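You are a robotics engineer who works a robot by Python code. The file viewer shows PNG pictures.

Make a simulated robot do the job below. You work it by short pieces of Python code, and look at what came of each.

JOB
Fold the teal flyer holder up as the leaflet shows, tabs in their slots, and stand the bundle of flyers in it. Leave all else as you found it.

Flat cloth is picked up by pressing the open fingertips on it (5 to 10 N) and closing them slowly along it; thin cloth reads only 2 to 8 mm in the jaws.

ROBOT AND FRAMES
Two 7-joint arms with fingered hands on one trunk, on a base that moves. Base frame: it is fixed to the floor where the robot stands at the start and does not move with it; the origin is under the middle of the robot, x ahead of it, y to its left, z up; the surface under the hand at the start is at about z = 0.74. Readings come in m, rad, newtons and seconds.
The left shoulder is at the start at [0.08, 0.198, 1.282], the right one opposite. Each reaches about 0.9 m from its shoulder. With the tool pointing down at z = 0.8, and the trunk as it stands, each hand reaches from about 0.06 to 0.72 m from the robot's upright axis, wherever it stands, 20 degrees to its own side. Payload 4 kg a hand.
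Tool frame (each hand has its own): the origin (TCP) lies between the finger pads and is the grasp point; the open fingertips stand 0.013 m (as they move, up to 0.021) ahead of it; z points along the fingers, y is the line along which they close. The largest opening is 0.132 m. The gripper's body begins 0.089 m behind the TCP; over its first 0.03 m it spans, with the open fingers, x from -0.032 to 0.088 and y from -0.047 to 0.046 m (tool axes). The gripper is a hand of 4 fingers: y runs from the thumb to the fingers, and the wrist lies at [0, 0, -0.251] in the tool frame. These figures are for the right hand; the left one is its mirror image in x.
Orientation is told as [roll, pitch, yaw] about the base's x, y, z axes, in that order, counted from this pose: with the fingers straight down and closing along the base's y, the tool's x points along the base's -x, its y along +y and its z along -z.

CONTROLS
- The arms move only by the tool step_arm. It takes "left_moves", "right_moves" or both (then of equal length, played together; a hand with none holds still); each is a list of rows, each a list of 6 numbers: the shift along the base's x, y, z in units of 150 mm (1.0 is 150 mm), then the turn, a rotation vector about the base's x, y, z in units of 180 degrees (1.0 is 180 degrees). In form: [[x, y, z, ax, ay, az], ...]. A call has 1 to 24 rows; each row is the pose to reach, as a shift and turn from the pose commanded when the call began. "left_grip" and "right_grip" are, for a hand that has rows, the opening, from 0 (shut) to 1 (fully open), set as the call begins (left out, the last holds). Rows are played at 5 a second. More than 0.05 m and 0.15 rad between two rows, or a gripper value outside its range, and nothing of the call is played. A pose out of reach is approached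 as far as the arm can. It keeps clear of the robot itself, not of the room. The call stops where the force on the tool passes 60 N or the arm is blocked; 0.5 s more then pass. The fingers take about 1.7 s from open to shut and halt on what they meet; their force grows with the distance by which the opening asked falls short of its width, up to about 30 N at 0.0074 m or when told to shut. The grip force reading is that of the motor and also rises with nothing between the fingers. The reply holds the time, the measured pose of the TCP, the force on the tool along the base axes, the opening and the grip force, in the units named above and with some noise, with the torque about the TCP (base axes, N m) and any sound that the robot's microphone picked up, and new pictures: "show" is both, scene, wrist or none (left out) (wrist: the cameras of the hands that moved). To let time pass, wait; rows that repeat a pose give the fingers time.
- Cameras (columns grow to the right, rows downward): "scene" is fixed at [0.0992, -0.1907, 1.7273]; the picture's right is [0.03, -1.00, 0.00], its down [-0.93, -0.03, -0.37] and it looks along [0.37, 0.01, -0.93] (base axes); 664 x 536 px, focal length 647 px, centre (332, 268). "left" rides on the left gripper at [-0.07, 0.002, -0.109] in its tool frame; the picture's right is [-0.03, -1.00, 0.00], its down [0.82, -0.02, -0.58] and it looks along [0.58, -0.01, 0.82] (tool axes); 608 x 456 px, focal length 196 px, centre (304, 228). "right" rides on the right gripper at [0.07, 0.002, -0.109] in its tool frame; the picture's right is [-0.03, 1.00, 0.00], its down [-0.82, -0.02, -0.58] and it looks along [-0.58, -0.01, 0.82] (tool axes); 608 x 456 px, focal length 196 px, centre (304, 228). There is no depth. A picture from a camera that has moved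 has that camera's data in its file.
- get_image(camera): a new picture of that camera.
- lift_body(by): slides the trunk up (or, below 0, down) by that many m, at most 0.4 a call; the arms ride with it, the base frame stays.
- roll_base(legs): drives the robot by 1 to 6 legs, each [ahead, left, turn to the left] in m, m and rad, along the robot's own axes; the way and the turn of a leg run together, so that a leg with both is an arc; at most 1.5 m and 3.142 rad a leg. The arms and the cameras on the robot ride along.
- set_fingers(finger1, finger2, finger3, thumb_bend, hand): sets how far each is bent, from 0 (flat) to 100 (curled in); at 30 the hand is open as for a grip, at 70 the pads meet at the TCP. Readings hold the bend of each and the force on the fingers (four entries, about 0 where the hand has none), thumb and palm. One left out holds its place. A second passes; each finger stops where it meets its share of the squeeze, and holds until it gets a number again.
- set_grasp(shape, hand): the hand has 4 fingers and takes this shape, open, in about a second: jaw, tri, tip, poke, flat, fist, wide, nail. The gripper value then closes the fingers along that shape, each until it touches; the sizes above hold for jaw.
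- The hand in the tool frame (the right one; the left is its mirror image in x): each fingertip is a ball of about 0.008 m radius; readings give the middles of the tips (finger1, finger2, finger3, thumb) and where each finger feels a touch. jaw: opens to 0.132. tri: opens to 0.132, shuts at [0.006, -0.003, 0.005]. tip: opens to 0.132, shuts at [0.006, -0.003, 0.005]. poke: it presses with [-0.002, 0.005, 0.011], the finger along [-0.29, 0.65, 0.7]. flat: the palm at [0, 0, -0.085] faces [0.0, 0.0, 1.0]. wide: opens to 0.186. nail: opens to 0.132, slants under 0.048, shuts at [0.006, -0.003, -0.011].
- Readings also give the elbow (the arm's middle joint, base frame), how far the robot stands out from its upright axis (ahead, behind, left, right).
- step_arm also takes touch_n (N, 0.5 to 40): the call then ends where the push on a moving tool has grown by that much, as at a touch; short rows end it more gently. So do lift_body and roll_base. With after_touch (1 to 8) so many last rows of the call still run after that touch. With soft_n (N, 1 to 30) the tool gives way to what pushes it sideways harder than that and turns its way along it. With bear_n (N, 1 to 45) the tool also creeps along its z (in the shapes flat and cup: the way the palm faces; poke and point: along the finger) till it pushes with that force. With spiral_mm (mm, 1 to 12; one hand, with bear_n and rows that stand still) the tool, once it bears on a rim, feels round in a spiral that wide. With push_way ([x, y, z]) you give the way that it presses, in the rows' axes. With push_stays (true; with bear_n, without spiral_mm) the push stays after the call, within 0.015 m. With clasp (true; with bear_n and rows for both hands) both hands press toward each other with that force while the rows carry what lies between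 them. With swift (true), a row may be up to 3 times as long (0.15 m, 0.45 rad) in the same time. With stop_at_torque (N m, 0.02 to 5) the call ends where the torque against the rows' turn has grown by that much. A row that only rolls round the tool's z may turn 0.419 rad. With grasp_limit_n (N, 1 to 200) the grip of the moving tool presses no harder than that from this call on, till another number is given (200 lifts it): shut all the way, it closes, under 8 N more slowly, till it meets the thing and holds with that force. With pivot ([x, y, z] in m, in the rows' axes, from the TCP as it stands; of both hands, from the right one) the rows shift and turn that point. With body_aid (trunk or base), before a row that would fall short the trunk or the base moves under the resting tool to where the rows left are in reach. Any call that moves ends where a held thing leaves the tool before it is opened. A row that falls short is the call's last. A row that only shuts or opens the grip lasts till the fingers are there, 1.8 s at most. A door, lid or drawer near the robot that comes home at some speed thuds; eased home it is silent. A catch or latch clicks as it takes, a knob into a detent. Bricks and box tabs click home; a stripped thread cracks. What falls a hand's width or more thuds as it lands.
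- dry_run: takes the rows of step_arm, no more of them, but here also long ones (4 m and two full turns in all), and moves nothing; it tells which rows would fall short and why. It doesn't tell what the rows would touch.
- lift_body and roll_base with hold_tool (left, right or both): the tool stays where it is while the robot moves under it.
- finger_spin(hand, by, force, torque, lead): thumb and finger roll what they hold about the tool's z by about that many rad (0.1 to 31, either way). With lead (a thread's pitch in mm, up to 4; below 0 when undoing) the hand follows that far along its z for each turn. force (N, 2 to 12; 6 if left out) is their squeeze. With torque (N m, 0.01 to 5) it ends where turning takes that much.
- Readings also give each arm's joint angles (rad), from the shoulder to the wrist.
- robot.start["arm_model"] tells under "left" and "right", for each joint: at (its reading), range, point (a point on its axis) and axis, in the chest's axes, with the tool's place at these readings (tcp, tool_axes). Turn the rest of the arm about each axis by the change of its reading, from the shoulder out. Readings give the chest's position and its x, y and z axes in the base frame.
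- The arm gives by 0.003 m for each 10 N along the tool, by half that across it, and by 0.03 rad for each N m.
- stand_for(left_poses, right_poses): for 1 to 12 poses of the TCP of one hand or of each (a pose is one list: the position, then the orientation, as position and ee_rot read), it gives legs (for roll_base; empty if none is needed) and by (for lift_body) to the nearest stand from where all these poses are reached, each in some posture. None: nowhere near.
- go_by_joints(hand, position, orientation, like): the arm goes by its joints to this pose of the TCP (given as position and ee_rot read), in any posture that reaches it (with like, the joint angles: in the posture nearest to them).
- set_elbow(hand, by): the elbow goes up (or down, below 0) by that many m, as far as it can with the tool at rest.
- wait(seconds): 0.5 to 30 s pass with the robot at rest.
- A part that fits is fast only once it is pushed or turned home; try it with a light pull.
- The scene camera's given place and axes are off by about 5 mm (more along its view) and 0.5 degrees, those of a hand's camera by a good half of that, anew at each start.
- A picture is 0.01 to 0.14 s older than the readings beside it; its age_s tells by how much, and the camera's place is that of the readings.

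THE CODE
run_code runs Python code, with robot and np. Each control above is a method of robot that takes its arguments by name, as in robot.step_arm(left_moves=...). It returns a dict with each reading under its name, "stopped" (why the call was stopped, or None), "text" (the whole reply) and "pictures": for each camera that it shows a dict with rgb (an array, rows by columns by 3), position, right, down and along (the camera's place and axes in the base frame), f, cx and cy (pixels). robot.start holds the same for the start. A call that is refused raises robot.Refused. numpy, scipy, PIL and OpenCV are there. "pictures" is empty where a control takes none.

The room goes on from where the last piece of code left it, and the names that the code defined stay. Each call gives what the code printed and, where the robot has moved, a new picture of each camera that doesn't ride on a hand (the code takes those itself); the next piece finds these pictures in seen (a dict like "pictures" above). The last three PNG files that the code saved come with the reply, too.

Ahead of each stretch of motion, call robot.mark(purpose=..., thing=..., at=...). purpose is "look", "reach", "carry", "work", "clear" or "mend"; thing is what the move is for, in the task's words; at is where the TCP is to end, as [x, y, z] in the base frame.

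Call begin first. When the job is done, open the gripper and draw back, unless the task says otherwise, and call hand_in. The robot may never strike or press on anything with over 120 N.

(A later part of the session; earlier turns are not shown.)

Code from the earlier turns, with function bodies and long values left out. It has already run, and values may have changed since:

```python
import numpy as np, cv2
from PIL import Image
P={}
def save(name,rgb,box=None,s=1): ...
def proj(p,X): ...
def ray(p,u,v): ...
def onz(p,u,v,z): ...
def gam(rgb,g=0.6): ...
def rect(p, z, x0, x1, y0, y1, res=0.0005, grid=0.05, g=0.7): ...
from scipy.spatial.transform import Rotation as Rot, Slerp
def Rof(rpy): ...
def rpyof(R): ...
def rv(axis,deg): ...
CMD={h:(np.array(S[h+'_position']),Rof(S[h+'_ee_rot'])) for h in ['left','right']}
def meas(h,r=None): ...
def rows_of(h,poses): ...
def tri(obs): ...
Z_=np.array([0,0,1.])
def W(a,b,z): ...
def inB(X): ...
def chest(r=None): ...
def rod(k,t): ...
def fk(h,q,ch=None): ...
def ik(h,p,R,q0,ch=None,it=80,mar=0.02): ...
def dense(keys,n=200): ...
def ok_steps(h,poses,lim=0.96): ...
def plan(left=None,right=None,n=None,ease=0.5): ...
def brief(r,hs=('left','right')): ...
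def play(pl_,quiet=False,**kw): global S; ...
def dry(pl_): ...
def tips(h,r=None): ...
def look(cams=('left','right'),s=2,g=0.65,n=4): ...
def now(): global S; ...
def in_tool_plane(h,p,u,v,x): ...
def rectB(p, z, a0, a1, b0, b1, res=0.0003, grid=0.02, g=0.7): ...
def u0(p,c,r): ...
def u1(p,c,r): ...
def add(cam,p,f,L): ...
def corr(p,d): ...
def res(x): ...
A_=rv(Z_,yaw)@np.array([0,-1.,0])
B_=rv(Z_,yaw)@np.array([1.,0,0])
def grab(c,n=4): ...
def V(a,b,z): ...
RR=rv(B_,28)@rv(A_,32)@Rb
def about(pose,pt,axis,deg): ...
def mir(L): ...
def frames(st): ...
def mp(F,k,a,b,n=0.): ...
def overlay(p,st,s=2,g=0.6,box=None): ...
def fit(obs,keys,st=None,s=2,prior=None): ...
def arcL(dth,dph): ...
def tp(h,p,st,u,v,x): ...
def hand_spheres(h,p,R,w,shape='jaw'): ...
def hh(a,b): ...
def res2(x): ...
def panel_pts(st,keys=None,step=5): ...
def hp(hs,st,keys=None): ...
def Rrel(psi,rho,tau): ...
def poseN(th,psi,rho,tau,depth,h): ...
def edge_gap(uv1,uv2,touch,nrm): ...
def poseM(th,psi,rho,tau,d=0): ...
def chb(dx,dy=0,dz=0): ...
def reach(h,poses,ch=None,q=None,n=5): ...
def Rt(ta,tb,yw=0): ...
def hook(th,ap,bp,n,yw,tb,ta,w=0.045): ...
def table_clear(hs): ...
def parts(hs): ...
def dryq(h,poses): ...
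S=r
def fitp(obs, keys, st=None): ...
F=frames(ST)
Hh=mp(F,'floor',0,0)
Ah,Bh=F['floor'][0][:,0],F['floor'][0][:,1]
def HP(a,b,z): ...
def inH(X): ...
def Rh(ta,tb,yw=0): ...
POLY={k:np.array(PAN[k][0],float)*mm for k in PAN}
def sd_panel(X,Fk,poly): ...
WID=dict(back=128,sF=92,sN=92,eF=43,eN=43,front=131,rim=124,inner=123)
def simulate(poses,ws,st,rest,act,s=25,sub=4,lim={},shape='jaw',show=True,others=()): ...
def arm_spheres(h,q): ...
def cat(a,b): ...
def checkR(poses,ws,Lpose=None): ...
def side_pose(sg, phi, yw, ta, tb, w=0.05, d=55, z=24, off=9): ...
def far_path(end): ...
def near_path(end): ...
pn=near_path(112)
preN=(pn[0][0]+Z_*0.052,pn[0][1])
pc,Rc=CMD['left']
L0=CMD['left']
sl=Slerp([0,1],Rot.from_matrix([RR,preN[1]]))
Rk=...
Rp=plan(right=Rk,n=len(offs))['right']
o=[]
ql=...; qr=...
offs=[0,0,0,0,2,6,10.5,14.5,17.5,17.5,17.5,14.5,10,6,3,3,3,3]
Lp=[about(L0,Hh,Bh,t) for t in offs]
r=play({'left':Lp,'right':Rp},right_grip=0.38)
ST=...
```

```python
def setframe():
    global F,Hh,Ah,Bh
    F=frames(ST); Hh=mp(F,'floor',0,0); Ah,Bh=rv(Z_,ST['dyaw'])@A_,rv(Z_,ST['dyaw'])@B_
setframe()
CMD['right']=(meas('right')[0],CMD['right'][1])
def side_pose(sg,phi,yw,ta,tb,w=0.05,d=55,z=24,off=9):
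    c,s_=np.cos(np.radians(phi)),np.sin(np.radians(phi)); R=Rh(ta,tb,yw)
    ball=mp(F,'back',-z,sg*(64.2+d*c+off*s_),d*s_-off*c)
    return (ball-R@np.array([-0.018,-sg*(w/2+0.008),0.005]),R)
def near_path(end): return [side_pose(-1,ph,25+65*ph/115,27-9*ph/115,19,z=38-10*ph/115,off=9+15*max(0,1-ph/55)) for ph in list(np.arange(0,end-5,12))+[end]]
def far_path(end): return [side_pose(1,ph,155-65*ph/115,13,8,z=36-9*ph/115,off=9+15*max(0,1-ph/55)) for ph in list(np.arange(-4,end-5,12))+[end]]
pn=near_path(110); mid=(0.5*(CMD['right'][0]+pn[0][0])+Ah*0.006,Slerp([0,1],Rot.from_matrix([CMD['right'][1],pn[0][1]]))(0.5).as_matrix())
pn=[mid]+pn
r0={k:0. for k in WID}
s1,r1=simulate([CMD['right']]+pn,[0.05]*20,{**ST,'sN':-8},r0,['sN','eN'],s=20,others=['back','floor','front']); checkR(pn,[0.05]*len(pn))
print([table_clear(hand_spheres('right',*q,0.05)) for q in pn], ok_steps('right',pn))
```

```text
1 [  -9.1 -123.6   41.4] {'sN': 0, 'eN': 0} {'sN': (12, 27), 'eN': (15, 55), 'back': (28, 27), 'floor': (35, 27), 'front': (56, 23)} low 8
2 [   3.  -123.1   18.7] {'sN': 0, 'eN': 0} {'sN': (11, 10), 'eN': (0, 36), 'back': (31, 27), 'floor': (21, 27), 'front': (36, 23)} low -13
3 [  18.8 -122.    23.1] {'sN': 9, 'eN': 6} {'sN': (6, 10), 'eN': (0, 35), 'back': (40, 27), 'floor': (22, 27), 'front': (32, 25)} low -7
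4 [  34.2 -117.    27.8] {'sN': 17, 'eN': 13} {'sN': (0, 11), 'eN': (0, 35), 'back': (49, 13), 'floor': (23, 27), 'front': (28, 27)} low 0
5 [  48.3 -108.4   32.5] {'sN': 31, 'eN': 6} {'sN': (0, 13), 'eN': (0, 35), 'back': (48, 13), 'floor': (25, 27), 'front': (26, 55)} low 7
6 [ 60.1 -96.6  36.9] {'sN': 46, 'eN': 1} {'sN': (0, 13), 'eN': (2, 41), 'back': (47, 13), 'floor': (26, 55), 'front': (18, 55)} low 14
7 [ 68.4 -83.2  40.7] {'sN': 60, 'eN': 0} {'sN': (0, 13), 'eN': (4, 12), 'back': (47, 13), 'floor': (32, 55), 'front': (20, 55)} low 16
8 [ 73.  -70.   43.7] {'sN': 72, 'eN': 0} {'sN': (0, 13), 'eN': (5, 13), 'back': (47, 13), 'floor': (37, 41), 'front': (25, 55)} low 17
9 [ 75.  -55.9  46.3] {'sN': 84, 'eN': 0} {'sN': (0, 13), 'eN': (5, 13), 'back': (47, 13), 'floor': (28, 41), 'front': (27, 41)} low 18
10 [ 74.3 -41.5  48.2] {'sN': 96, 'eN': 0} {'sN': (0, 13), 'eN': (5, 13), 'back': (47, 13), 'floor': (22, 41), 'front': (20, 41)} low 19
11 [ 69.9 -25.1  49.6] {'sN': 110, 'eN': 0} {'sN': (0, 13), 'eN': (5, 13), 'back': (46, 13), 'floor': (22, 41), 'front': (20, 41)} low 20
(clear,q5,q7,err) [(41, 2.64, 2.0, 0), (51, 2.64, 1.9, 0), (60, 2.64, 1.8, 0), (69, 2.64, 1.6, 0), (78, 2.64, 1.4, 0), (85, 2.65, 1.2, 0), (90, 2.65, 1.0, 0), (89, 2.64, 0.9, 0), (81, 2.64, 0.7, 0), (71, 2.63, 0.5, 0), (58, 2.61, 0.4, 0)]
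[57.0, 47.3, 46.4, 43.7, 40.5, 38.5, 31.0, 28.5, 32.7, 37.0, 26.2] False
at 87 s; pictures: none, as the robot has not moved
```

```python
pc,Rc=meas('left')[0],CMD['left'][1]; CMD['left']=(pc,Rc)
robot.mark(purpose='work',thing='hold the back panel down on the table',at=list(map(float,pc)))
r=play({'left':[(pc-Z_*0.001,Rc)]*4},bear_n=9,push_way=[0,0,-1],push_stays=True)
CMD['left']=(np.r_[pc[:2],meas('left')[0][2]-0.002],Rc)
pp=plan(right=pn,ease=0.4)
qe=pn[-1]
rel=[(qe[0]-Bh*d+Z_*h,qe[1]) for d,h in [(0,0),(0.008,0.001),(0.02,0.005),(0.03,0.016),(0.034,0.032)]]
pp['right']+=rel; print(len(pp['right']),ok_steps('right',pp['right']))
robot.mark(purpose='work',thing='fold in the near side',at=list(map(float,qe[0])))
r=play(pp)
look(('scene','left','right'))
ST['sN']=90
for c in ['left','right','scene']: Image.fromarray(overlay(P[c],ST)).save(c+'.png')
```

```text
t 87.5 stopped None
left abz [  -2.6 -176.5  121.8] err [0. 0. 0.] dR 0.000 F [-2.7 -1.7  8.8] w 0.0014 ff [18.8, 20.8, 17.4, 0.0, 22.0, 0.1] q [ 0.01 -0.34  1.26  0.98  2.36  2.46 -2.62]
right abz [ -10.7 -303.1   64.3] err [-0.1 -0.2  0.1] dR 0.009 F [ 0.1 -0.3 -0.6] w 0.0513 ff [0.0, 0.0, 0.8, 0.1, 0.1, 0.0] q [-1.01 -0.23  0.34  1.76  2.61  1.45  2.01]
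  > left_mean force: [-1.72, 2.54, 8.69]
  > left_still pressing with: 9
  > left_touch: [[-0.0184, 0.0038, -0.0082], [0.0187, 0.0039, -0.009], [0.0191, -0.0007, -0.0081], [-0.0162, -0.0001, -0.0075]]
  > right_mean force: [0.24, -0.8, 0.22]
  > right_touch: [-, -, [-0.0183, -0.0286, 0.0098], -]
  > left joints allow a turn about the tool's z of: [0.524, -5.934]
16 True
t 91.2 stopped None
left abz [  -0.9 -177.8  122. ] err [ 1.2 -0.8  2.2] dR 0.011 F [-1.8 -0.3  9.5] w 0.0015 ff [20.0, 20.4, 18.8, 0.1, 21.7, 0.0] q [ 0.01 -0.34  1.25  0.98  2.36  2.45 -2.61]
right abz [  94.9 -241.8   82. ] err [ 0.4 -0.7  0.4] dR 0.006 F [-0.7 -1.2 -0.6] w 0.0512 ff [0.2, 0.0, 0.1, 0.0, 0.0, 0.1] q [-0.74 -0.34  0.54  1.76  2.5   1.83  0.38]
  > left_still pressing with: 9
  > left_touch: [[-0.0192, 0.0037, -0.0104], [0.0182, 0.0026, -0.0084], [0.0203, 0.0006, -0.0082], [-0.0148, 0.0001, -0.0074]]
  > right joints allow a turn about the tool's z of: [2.618, -3.491]
at 91 s; pictures: scene, left.png, right.png, scene.png
```

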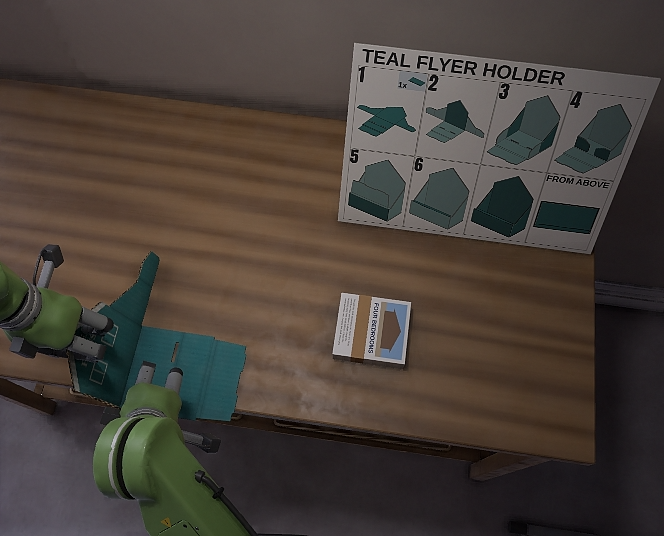

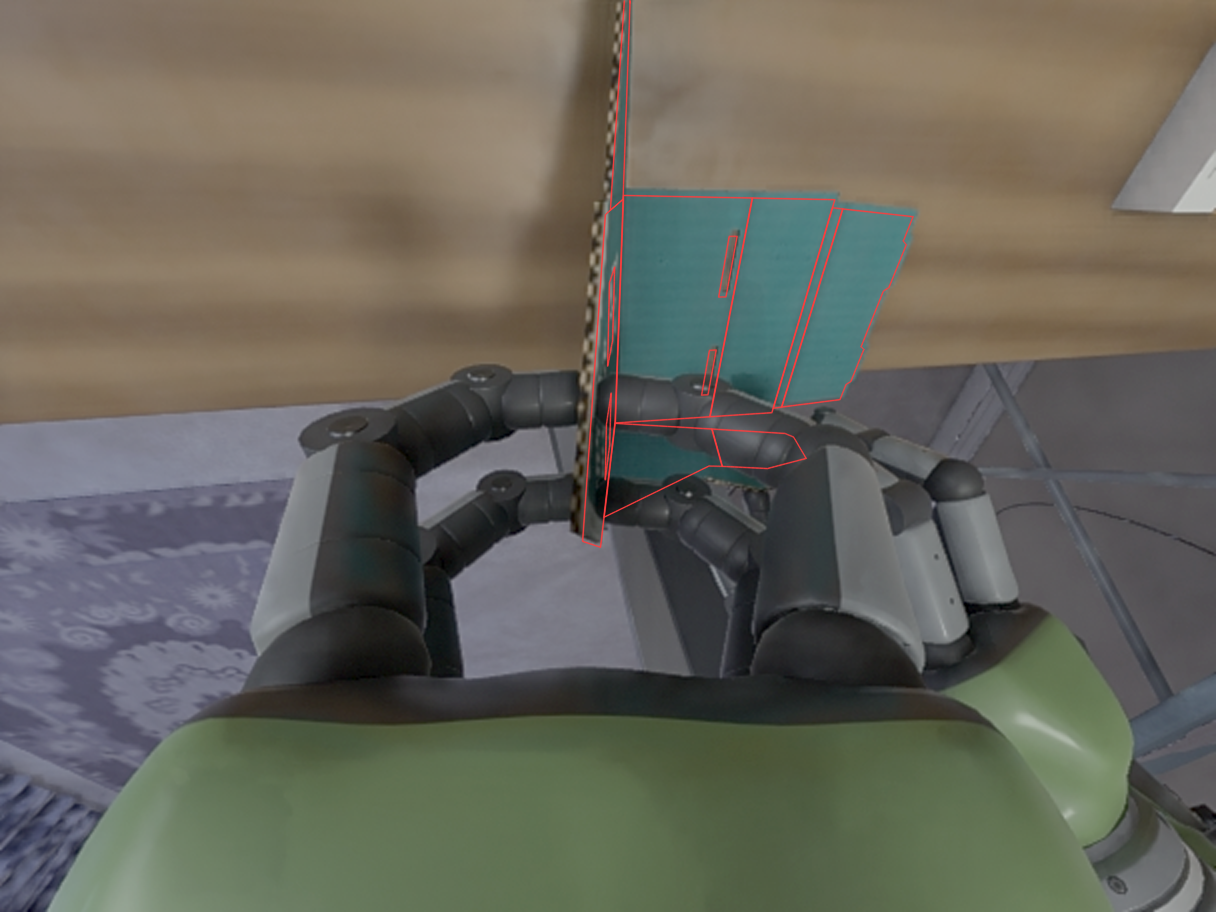

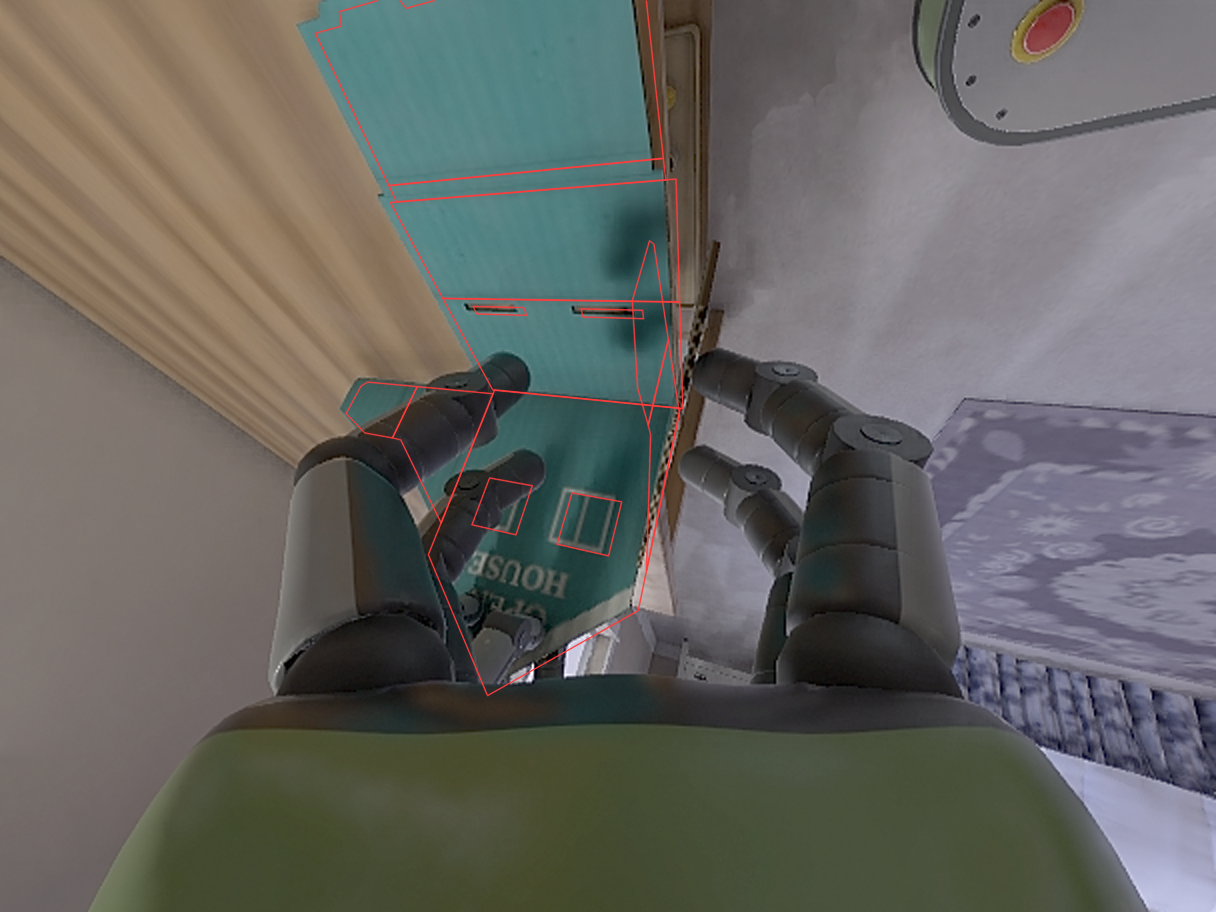

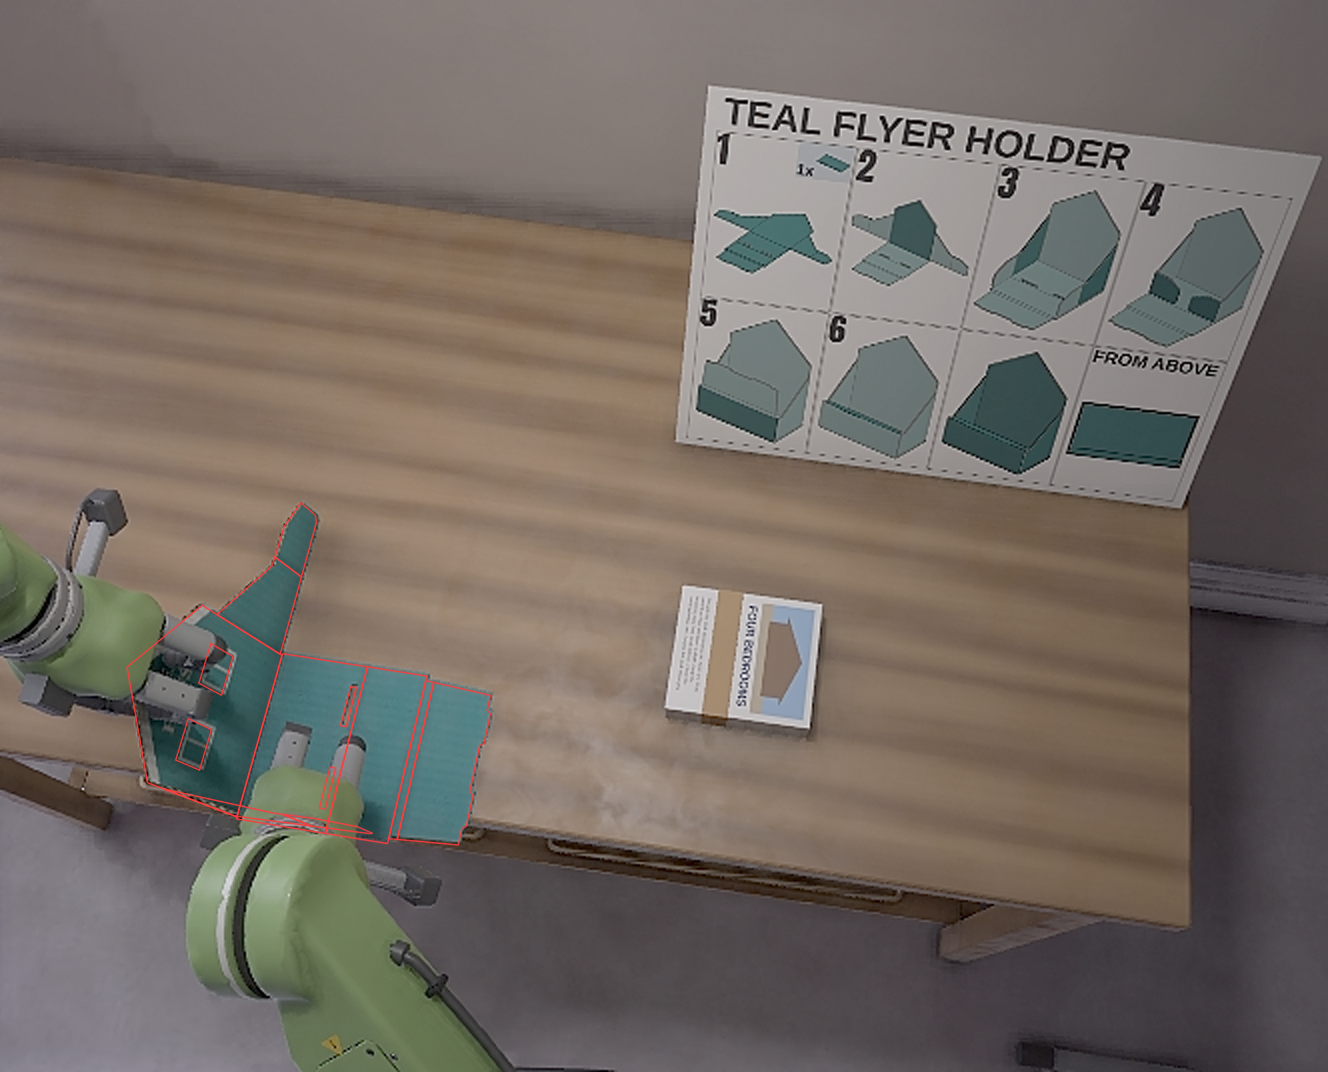

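```python
ST['sN']=78
ST=fit([('scene','floor',0,65.7,284,654),('scene','front',117.3,65.7,428,675),('scene','inner',170,58.3,491,693),('scene','inner',170,-58.3,457,842),('scene','back',-114.4,64.2,203,605),('scene','eF',-32.5,182.5,302,504),
 ('left','front',117.3,65.7,839,193),('left','inner',170,58.3,917,210),('left','floor',62.3,48,734,231),('left','back',-114.4,64.2,600,205),
 ('right','inner',170,58.3,299,26),('right','floor',62.3,48,466,307),('right','floor',62.3,-16.3,573,310),('right','front',117.3,65.7,380,196),('right','eN',-8,-182.5,718,243)],['da','db','dyaw','back','sN'])
setframe()
def ear_pose(sg,phi,e,ta,tb,dy=0,d=32,z=27,w=0.002):
    k='eF' if sg>0 else 'eN'; st={**ST,('sF' if sg>0 else 'sN'):phi,k:e}
    X=mp(frames(st),k,-z,sg*(129.8+d)); chi=phi+e
    R=Rh(ta,tb,(180-chi if sg>0 else chi)+dy)
    return (X-R@np.array([-0.018,0,0.005]),R),st
KE=[(0,0,-12),(4,10,-4),(28,19,3),(60,20,5),(90,20,6),(116,20,8),(109,45,10),(99,75,12),(94,95,14),(92,108,16)]
ef=[ear_pose(1,ph,e,10,20,dy) for ph,e,dy in KE]
for q,st in ef:
    hs=hand_spheres('right',*q,0.004); Fq=frames(st)
    print(inH(q[0]),{k:round(float((sd_panel(hs[0],Fq[k],POLY[k])-hs[1]).min()*1000)) for k in ['back','sF','eF','sN','eN','floor','front']},table_clear(hs))
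preF=(ef[0][0][0]+Z_*0.05,ef[0][0][1])
checkR([preF]+[q for q,_ in ef],[0.03]+[0.004]*20)
```

```text
{'da': 28.9, 'db': -177.7, 'dyaw': -1.4, 'back': 74.8, 'sN': 78.2} res [ 0.9 -1.3  1.1 -1.1  1.4 -0.7  3.  -0.4 -0.5 -1.   0.1 -1.7  0.6  0.1  1.  -0.   1.9 -0.   0.5  0.3  2.5  0.4  1.7 -0.1  1.6 -0.8  1.4  1.1 -0.1  0.4]
[ -1.5 176.6  36.9] {'back': 47, 'sF': 21, 'eF': 0, 'sN': 147, 'eN': 173, 'floor': 81, 'front': 89} 16.9
[ 12.1 175.1  39.6] {'back': 55, 'sF': 22, 'eF': 0, 'sN': 150, 'eN': 173, 'floor': 79, 'front': 83} 19.8
[ 59.1 154.4  48. ] {'back': 83, 'sF': 24, 'eF': 0, 'sN': 159, 'eN': 163, 'floor': 62, 'front': 62} 29.9
[ 96.4 105.2  53.3] {'back': 85, 'sF': 24, 'eF': 0, 'sN': 125, 'eN': 122, 'floor': 45, 'front': 44} 35.8
[103.   47.5  52.1] {'back': 83, 'sF': 24, 'eF': 1, 'sN': 77, 'eN': 72, 'floor': 41, 'front': 30} 32.5
[85.4  0.3 46.7] {'back': 60, 'sF': 24, 'eF': 1, 'sN': 30, 'eN': 19, 'floor': 31, 'front': 24} 26.5
[76.7 -1.3 44.8] {'back': 51, 'sF': 23, 'eF': 1, 'sN': 21, 'eN': 19, 'floor': 24, 'front': 23} 25.1
[64.   4.3 42.7] {'back': 41, 'sF': 22, 'eF': 0, 'sN': 27, 'eN': 32, 'floor': 22, 'front': 21} 23.0
[52.5  9.5 41.1] {'back': 31, 'sF': 22, 'eF': 0, 'sN': 34, 'eN': 33, 'floor': 19, 'front': 20} 21.0
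[44.1 13.3 40.1] {'back': 20, 'sF': 21, 'eF': 0, 'sN': 39, 'eN': 37, 'floor': 18, 'front': 23} 19.9
(clear,q5,q7,err) [(24, 2.61, -1.1, 0), (14, 2.68, -1.0, 0), (27, 2.67, -1.0, 0), (41, 2.63, -0.6, 0), (48, 2.57, -0.2, 0), (53, 2.51, 0.4, 0), (45, 2.46, 0.9, 0), (37, 2.45, 1.2, 0), (22, 2.45, 1.5, 0), (12, 2.46, 1.7, 0), (7, 2.46, 1.9, 0)]
at 91 s; pictures: none, as the robot has not moved
```

```python
import inspect
print(ST)
look(['scene','left','right'])
```

```text
{'da': 28.904857626736806, 'db': -177.72873574317322, 'dz': 0.0, 'dyaw': -1.3632328724000864, 'pitch': 0, 'roll': 0.0, 'back': 74.8141592544238, 'sF': 0.0, 'sN': 78.18178731777303, 'eF': 0.0, 'eN': 0.0, 'front': 0.0, 'rim': 0.0, 'inner': 0.0}
at 91 s; pictures: scene.png, left.png, right.png
```

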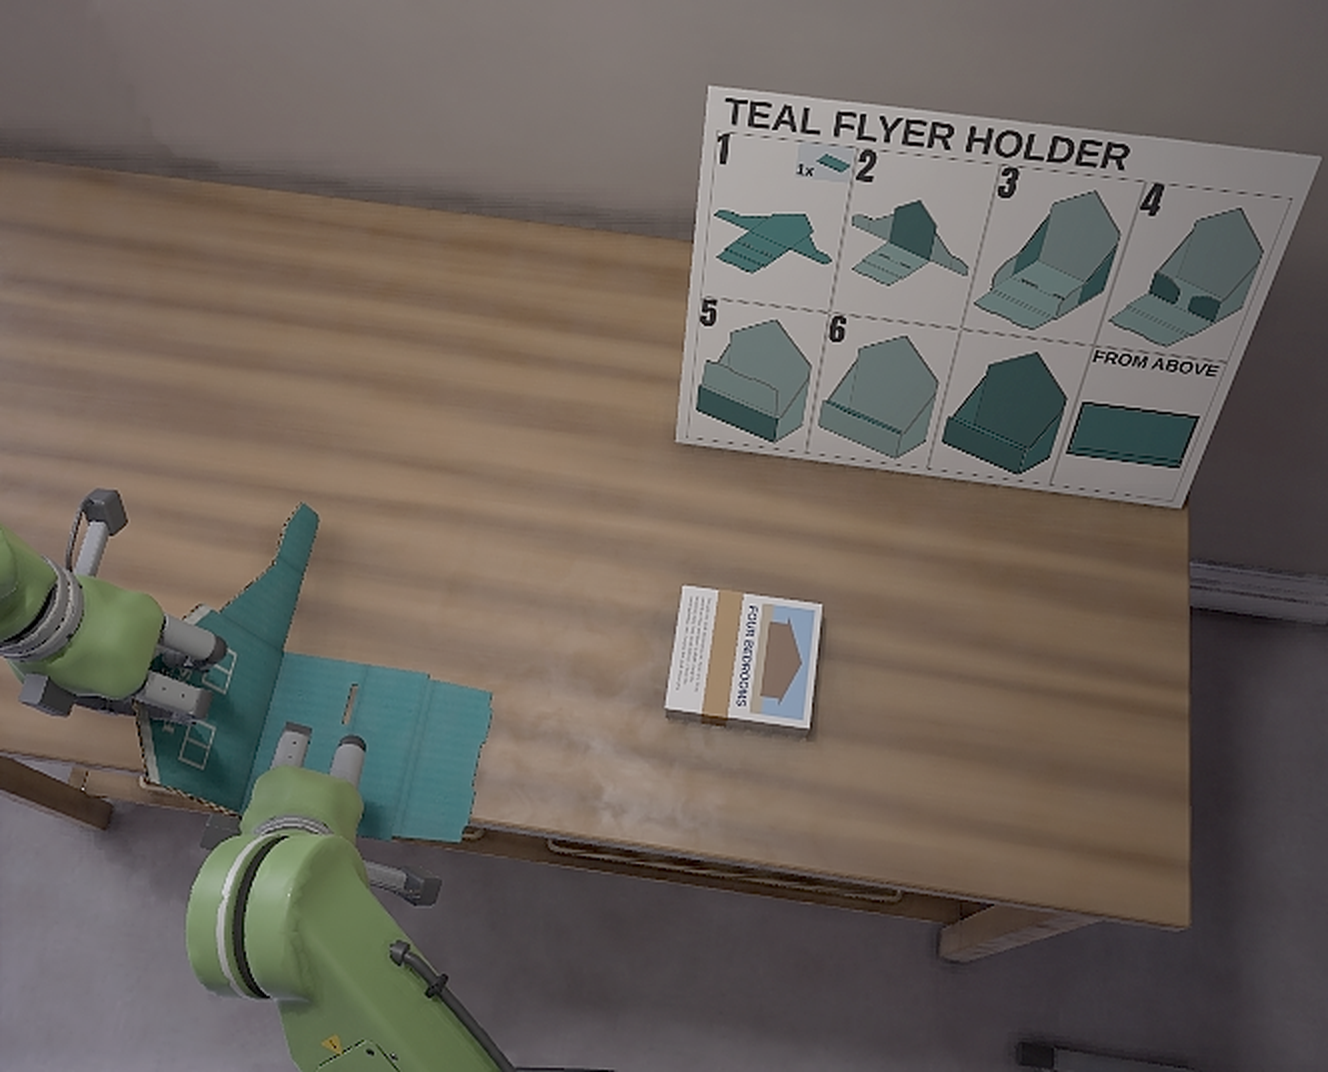

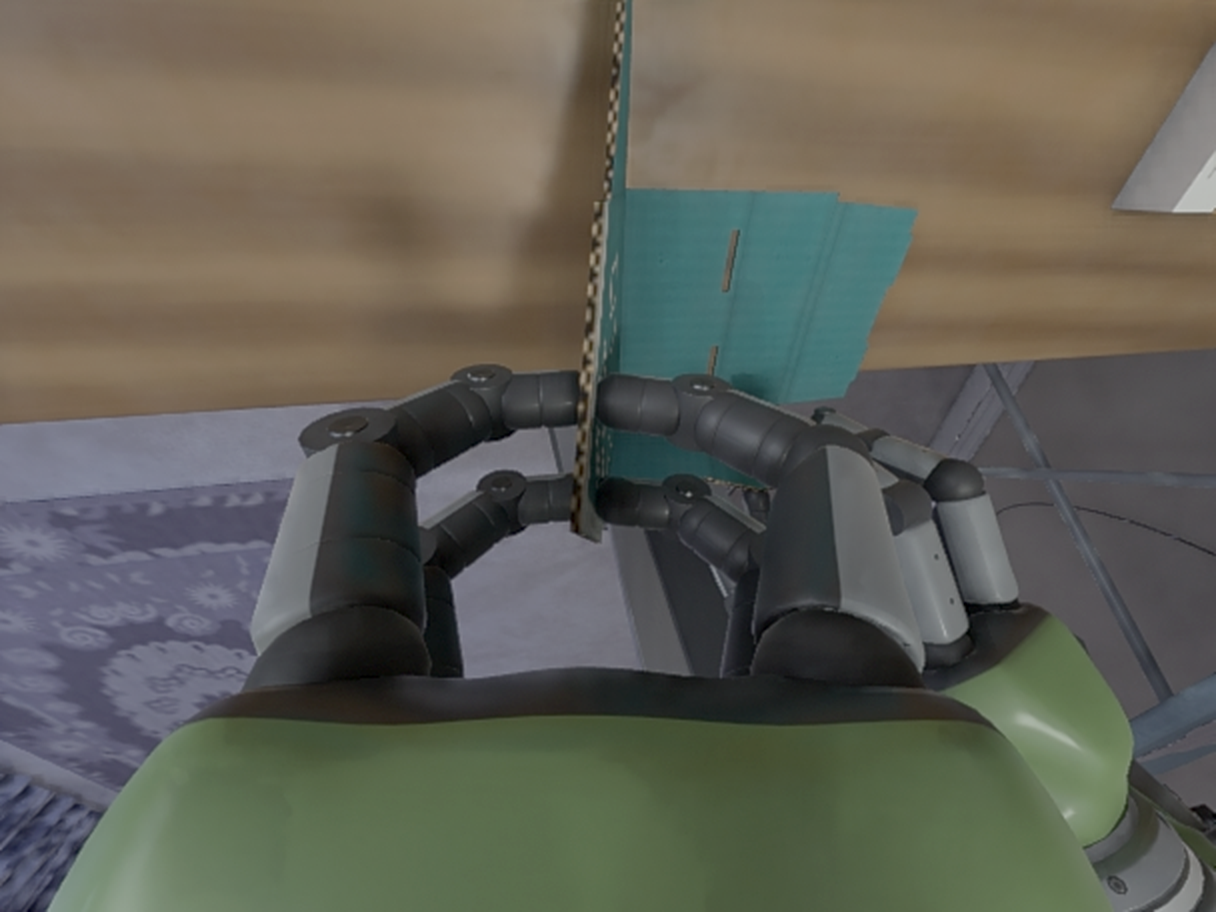

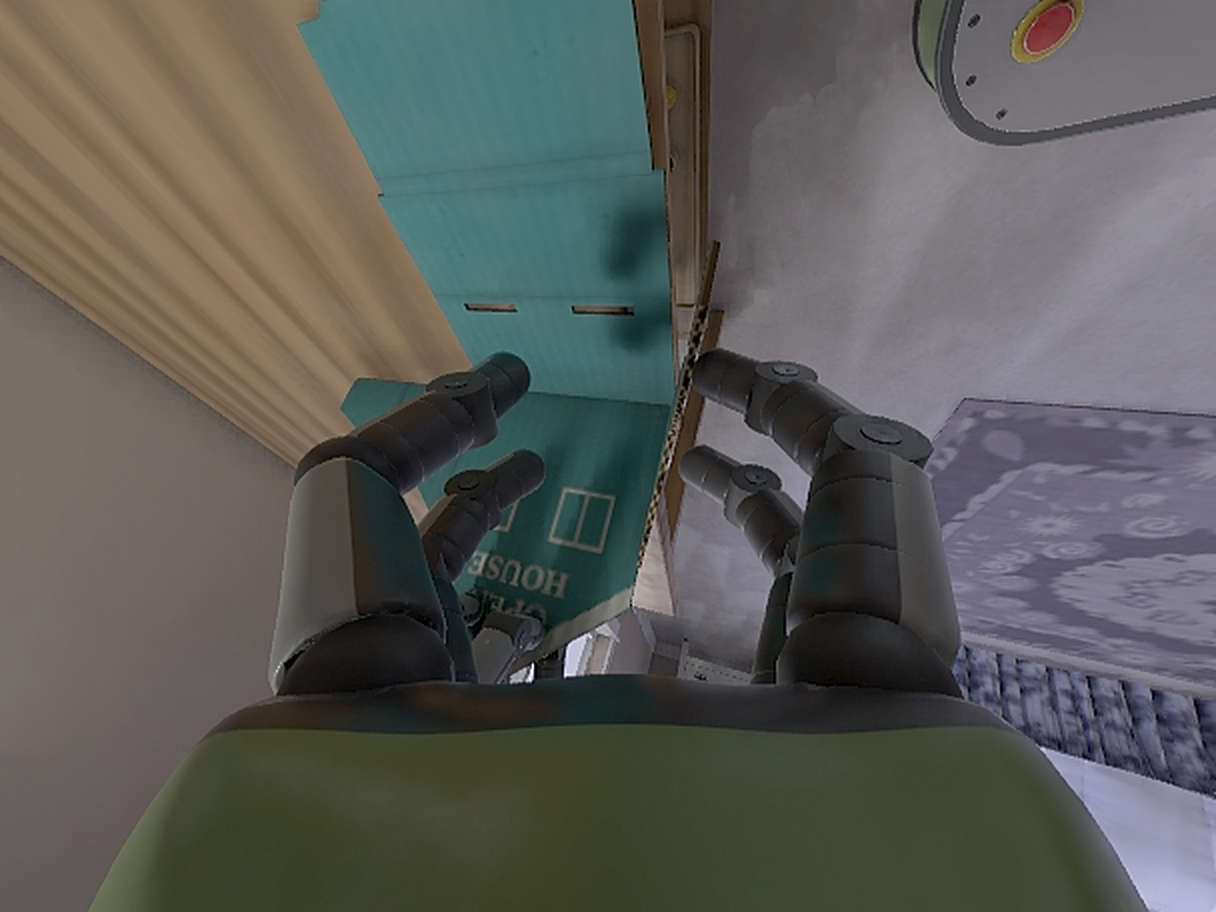

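```python
print(KE)
for h in ('left','right'):
    print(h,inH(meas(h)[0]),inH(CMD[h][0]))
print('Hh',Hh,'Ah',Ah,'Bh',Bh)
KE=[(0,0,-12,10,20),(4,10,-4,10,20),(28,19,3,10,20),(60,20,5,10,20),(90,20,6,10,20),(116,20,8,10,20),(109,45,10,12,21),(99,75,12,15,23),(94,95,14,18,25),(92,108,14,20,26)]
ef=[ear_pose(1,ph,e,ta,tb,dy) for ph,e,dy,ta,tb in KE]
for (pz,st) in ef: print(inH(pz[0]), np.round(pz[1][:,2]@np.array([Ah,Bh,Z_]).T,2))
preF=(ef[0][0][0]+Z_*0.05,ef[0][0][1])
v1=(HP(125,10,105),Rh(18,19,120)); v2=(HP(90,130,105),Rh(14,20,150))
pl=plan(right=[v1,v2,preF,ef[0][0]])
print(len(pl['right']))
checkR(pl['right']+[e[0] for e in ef[1:]],[0.04]*len(pl['right'])+[0.002]*9)
Fq=frames(ST)
for p,R in pl['right']:
    X,rad=hand_spheres('right',p,R,0.04)
    print(inH(p),{k:round((sd_panel(X,Fq[k],POLY[k])-rad).min()*1000) for k in ('back','sF','eF','sN','eN')})
print(S['text'])
```

```text
[(0, 0, -12), (4, 10, -4), (28, 19, 3), (60, 20, 5), (90, 20, 6), (116, 20, 8), (109, 45, 10), (99, 75, 12), (94, 95, 14), (92, 108, 16)]
left [-29.8  -0.7 122. ] [-31.    0.  119.8]
right [ 67.5 -62.5  82. ] [ 67.1 -61.8  81.6]
Hh [0.3222 0.1329 0.7409] Ah [-0.1221 -0.9925  0.    ] Bh [ 0.9925 -0.1221  0.    ]
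[ -1.5 176.6  36.9] [-0.16  0.34 -0.93]
[ 12.1 175.1  39.6] [-0.16  0.34 -0.93]
[ 59.1 154.4  48. ] [-0.16  0.34 -0.93]
[ 96.4 105.2  53.3] [-0.16  0.34 -0.93]
[103.   47.5  52.1] [-0.16  0.34 -0.93]
[85.4  0.3 46.7] [-0.16  0.34 -0.93]
[76.6 -1.3 44.1] [-0.19  0.36 -0.91]
[63.5  4.4 41.4] [-0.24  0.39 -0.89]
[51.8  9.7 39.4] [-0.28  0.42 -0.86]
[42.7 13.6 38.8] [-0.31  0.44 -0.84]
15
(clear,q5,q7,err) [(58, 2.53, 0.3, 0), (66, 2.54, 0.1, 0), (74, 2.56, -0.0, 0), (81, 2.57, -0.2, 0), (81, 2.59, -0.4, 0), (78, 2.6, -0.5, 0), (73, 2.59, -0.7, 0), (74, 2.6, -0.8, 0), (80, 2.6, -0.9, 0), (78, 2.61, -1.0, 0), (56, 2.6, -1.1, 0), (35, 2.61, -1.1, 0), (24, 2.61, -1.1, 0), (22, 2.64, -1.1, 0), (14, 2.68, -1.0, 0), (27, 2.67, -1.0, 0), (41, 2.63, -0.6, 0), (48, 2.57, -0.2, 0), (53, 2.51, 0.3, 0), (45, 2.46, 0.9, 0), (41, 2.49, 1.2, 0), (31, 2.54, 1.6, 0), (27, 2.58, 1.9, 0), (25, 2.61, 2.1, 0)]
[ 78.5 -56.4  85.5] {'back': 68, 'sF': 117, 'eF': 173, 'sN': 9, 'eN': -4}
[ 92.  -48.2  90.4] {'back': 83, 'sF': 121, 'eF': 174, 'sN': 21, 'eN': 7}
[105.7 -36.6  95.7] {'back': 99, 'sF': 124, 'eF': 173, 'sN': 39, 'eN': 19}
[117.3 -21.9 100.6] {'back': 110, 'sF': 126, 'eF': 171, 'sN': 57, 'eN': 34}
[124.3  -4.6 104. ] {'back': 115, 'sF': 125, 'eF': 165, 'sN': 74, 'eN': 48}
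[124.3  14.7 105. ] {'back': 113, 'sF': 118, 'eF': 153, 'sN': 88, 'eN': 64}
[119.2  41.4 105. ] {'back': 106, 'sF': 106, 'eF': 135, 'sN': 105, 'eN': 86}
[110.8  73.7 105. ] {'back': 97, 'sF': 96, 'eF': 113, 'sN': 127, 'eN': 115}
[100.3 105.8 105. ] {'back': 94, 'sF': 87, 'eF': 95, 'sN': 152, 'eN': 144}
[ 88.6 132.2 105. ] {'back': 94, 'sF': 81, 'eF': 83, 'sN': 174, 'eN': 169}
[ 54.4 154.8 102.1] {'back': 84, 'sF': 61, 'eF': 57, 'sN': 188, 'eN': 187}
[ 14.5 171.1  95.4] {'back': 81, 'sF': 50, 'eF': 41, 'sN': 179, 'eN': 200}
[ -1.5 176.6  86.6] {'back': 78, 'sF': 39, 'eF': 31, 'sN': 173, 'eN': 203}
[ -1.5 176.6  63.9] {'back': 65, 'sF': 32, 'eF': 20, 'sN': 160, 'eN': 188}
[ -1.5 176.6  36.9] {'back': 47, 'sF': 27, 'eF': 15, 'sN': 147, 'eN': 173}
time: 91.2
left_position: [0.3251, 0.1626, 0.862]
left_ee_rot: [-0.16, -0.008, -0.131]
left_contact_force: [-0.1, 1.8, 9.5]
left_still pressing with: 9
left_torque: [-0.12, 0.03, 0.08]
left_gripper_width: 0.0015
left_finger_force: 25.8
left_shape: nail
left_bend: [75.0, 75.0, 77.0, 88.0]
left_finger forces: [20.0, 20.4, 18.8, 0.1, 21.7, 0.0]
left_fingertips: [[-0.0177, 0.0092, -0.012], [0.0181, 0.0093, -0.0124], [0.0183, -0.0067, -0.0136], [-0.0182, -0.004, -0.0127]]
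left_touch: [[-0.0192, 0.0037, -0.0104], [0.0182, 0.0026, -0.0084], [0.0203, 0.0006, -0.0082], [-0.0148, 0.0001, -0.0074]]
left_joint angles: [0.012, -0.344, 1.253, 0.984, 2.361, 2.454, -2.609]
left_elbow: [0.03, 0.1991, 1.045]
right_position: [0.2519, 0.0736, 0.822]
right_ee_rot: [-0.321, -0.333, 1.394]
right_contact_force: [-1.1, 0.8, -0.6]
right_torque: [0.0, 0.01, 0.0]
right_gripper_width: 0.0512
right_finger_force: 0.1
right_shape: jaw
right_bend: [55.0, 55.0, 55.0, 54.0]
right_finger forces: [0.2, 0.0, 0.1, 0.0, 0.0, 0.1]
right_fingertips: [[0.0172, 0.034, 0.0044], [-0.0174, 0.0339, 0.0045], [-0.0183, -0.0333, 0.0048], [0.0186, -0.0332, 0.0045]]
right_joint angles: [-0.737, -0.337, 0.543, 1.763, 2.503, 1.833, 0.379]
right_elbow: [-0.0614, -0.1866, 0.9644]
right joints allow a turn about the tool's z of: [2.618, -3.491]
trunk travel left (down, up): [-0.689, 0.151]
robot x, y, heading: [-0.1488, 0.0034, 0.0]
stands out: [0.573, 0.275, 0.275, 0.314]
chest position: [-0.1488, 0.0006, 1.2786]
chest axes: [[1.0, 0.0013, -0.0006], [-0.0013, 1.0, -0.0005], [0.0006, 0.0005, 1.0]]
at 91 s; pictures: none, as the robot has not moved
```

```python
KE=[(0,0,-12,13,20),(4,10,-4,13,20),(28,19,3,11,20),(60,20,5,10,20),(90,20,6,10,20),(116,20,8,10,20),(109,45,10,12,21),(99,75,12,14,23),(94,95,14,16,25),(92,108,14,17,26)]
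ef=[ear_pose(1,ph,e,ta,tb,dy) for ph,e,dy,ta,tb in KE]
preF=(ef[0][0][0]+Z_*0.040+Ah*0.0,ef[0][0][1])
v0=(HP(78,-58,106),Rh(18,19,92)); v1=(HP(92,20,108),Rh(18,19,118)); v2=(HP(62,125,98),Rh(16,20,152))
pl=plan(right=[v0,v1,v2,preF,ef[0][0]],n=17)
print(len(pl['right']))
checkR(pl['right']+[e[0] for e in ef[1:]],[0.045]*len(pl['right'])+[0.005]*9)
Fq=frames(ST); mn=[]
for p,R in pl['right']:
    X,rad=hand_spheres('right',p,R,0.045)
    d={k:round((sd_panel(X,Fq[k],POLY[k])-rad).min()*1000) for k in ('back','sF','eF','sN','eN')}; mn.append(min(d.values()))
print(mn); dry(pl)
```

```text
17
(clear,q5,q7,err) [(50, 2.49, 0.3, 0), (51, 2.48, 0.2, 0), (53, 2.5, 0.1, 0), (54, 2.52, -0.1, 0), (52, 2.55, -0.2, 0), (50, 2.57, -0.4, 0), (48, 2.58, -0.5, 0), (48, 2.59, -0.6, 0), (51, 2.6, -0.7, 0), (55, 2.62, -0.8, 0), (57, 2.63, -0.9, 0), (53, 2.65, -1.0, 0), (41, 2.66, -1.1, 0), (38, 2.67, -1.1, 0), (34, 2.68, -1.1, 0), (30, 2.7, -1.1, 0), (24, 2.73, -1.1, 0), (35, 2.73, -1.0, 0), (43, 2.65, -0.6, 0), (48, 2.57, -0.2, 0), (53, 2.51, 0.4, 0), (45, 2.46, 0.9, 0), (41, 2.49, 1.2, 0), (30, 2.52, 1.6, 0), (24, 2.54, 1.9, 0), (20, 2.55, 2.1, 0)]
[5, 13, 20, 26, 38, 53, 68, 74, 68, 62, 57, 54, 42, 36, 27, 20, 16]
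every row is in reach
right fingertips at the last pose, as now bent (base frame): [[0.505, 0.074, 0.768], [0.474, 0.089, 0.758], [0.494, 0.149, 0.778], [0.526, 0.135, 0.788]]
at 91 s; pictures: scene
```

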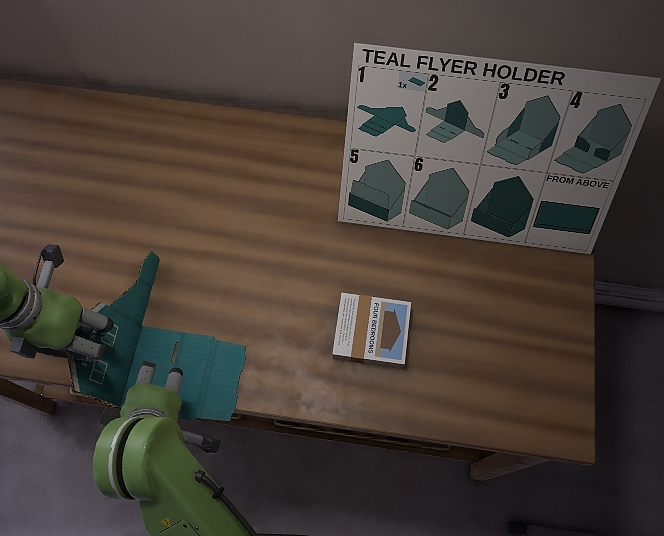

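```python
robot.mark(purpose='reach',thing='far side of the teal flyer holder',at=list(map(float,ef[0][0][0])))
r=play(pl,right_grip=0.036/0.132,touch_n=None) if False else play(pl,right_grip=0.036/0.132)
look(['left','right'])
save('ov.png',overlay(P['right'],ST))
```

```text
t 95.1 stopped None
left abz [  -1.2 -177.7  121.7] err [ 0.9 -0.7  1.9] dR 0.012 F [-1.4  1.4  8.4] w 0.0018 ff [19.9, 20.8, 18.6, 0.0, 22.4, 0.0] q [ 0.01 -0.35  1.26  0.99  2.36  2.45 -2.61]
right abz [32.4 -1.8 38.4] err [ 0.3 -0.7  1.8] dR 0.011 F [-0.3 -0.   0. ] w 0.0354 ff [0.0, 0.0, 0.1, 0.1, 0.0, 0.0] q [-0.51  0.56  0.24  0.76  2.72  1.34 -1.05]
  > left_still pressing with: 9
  > left_touch: [[-0.0183, 0.0039, -0.0101], [0.0178, 0.0041, -0.0104], [0.0196, -0.0001, -0.0084], [-0.0155, -0.0004, -0.0073]]
  > right joints allow a turn about the tool's z of: [4.014, -1.92]
at 95 s; pictures: scene, left.png, right.png, ov.png
```

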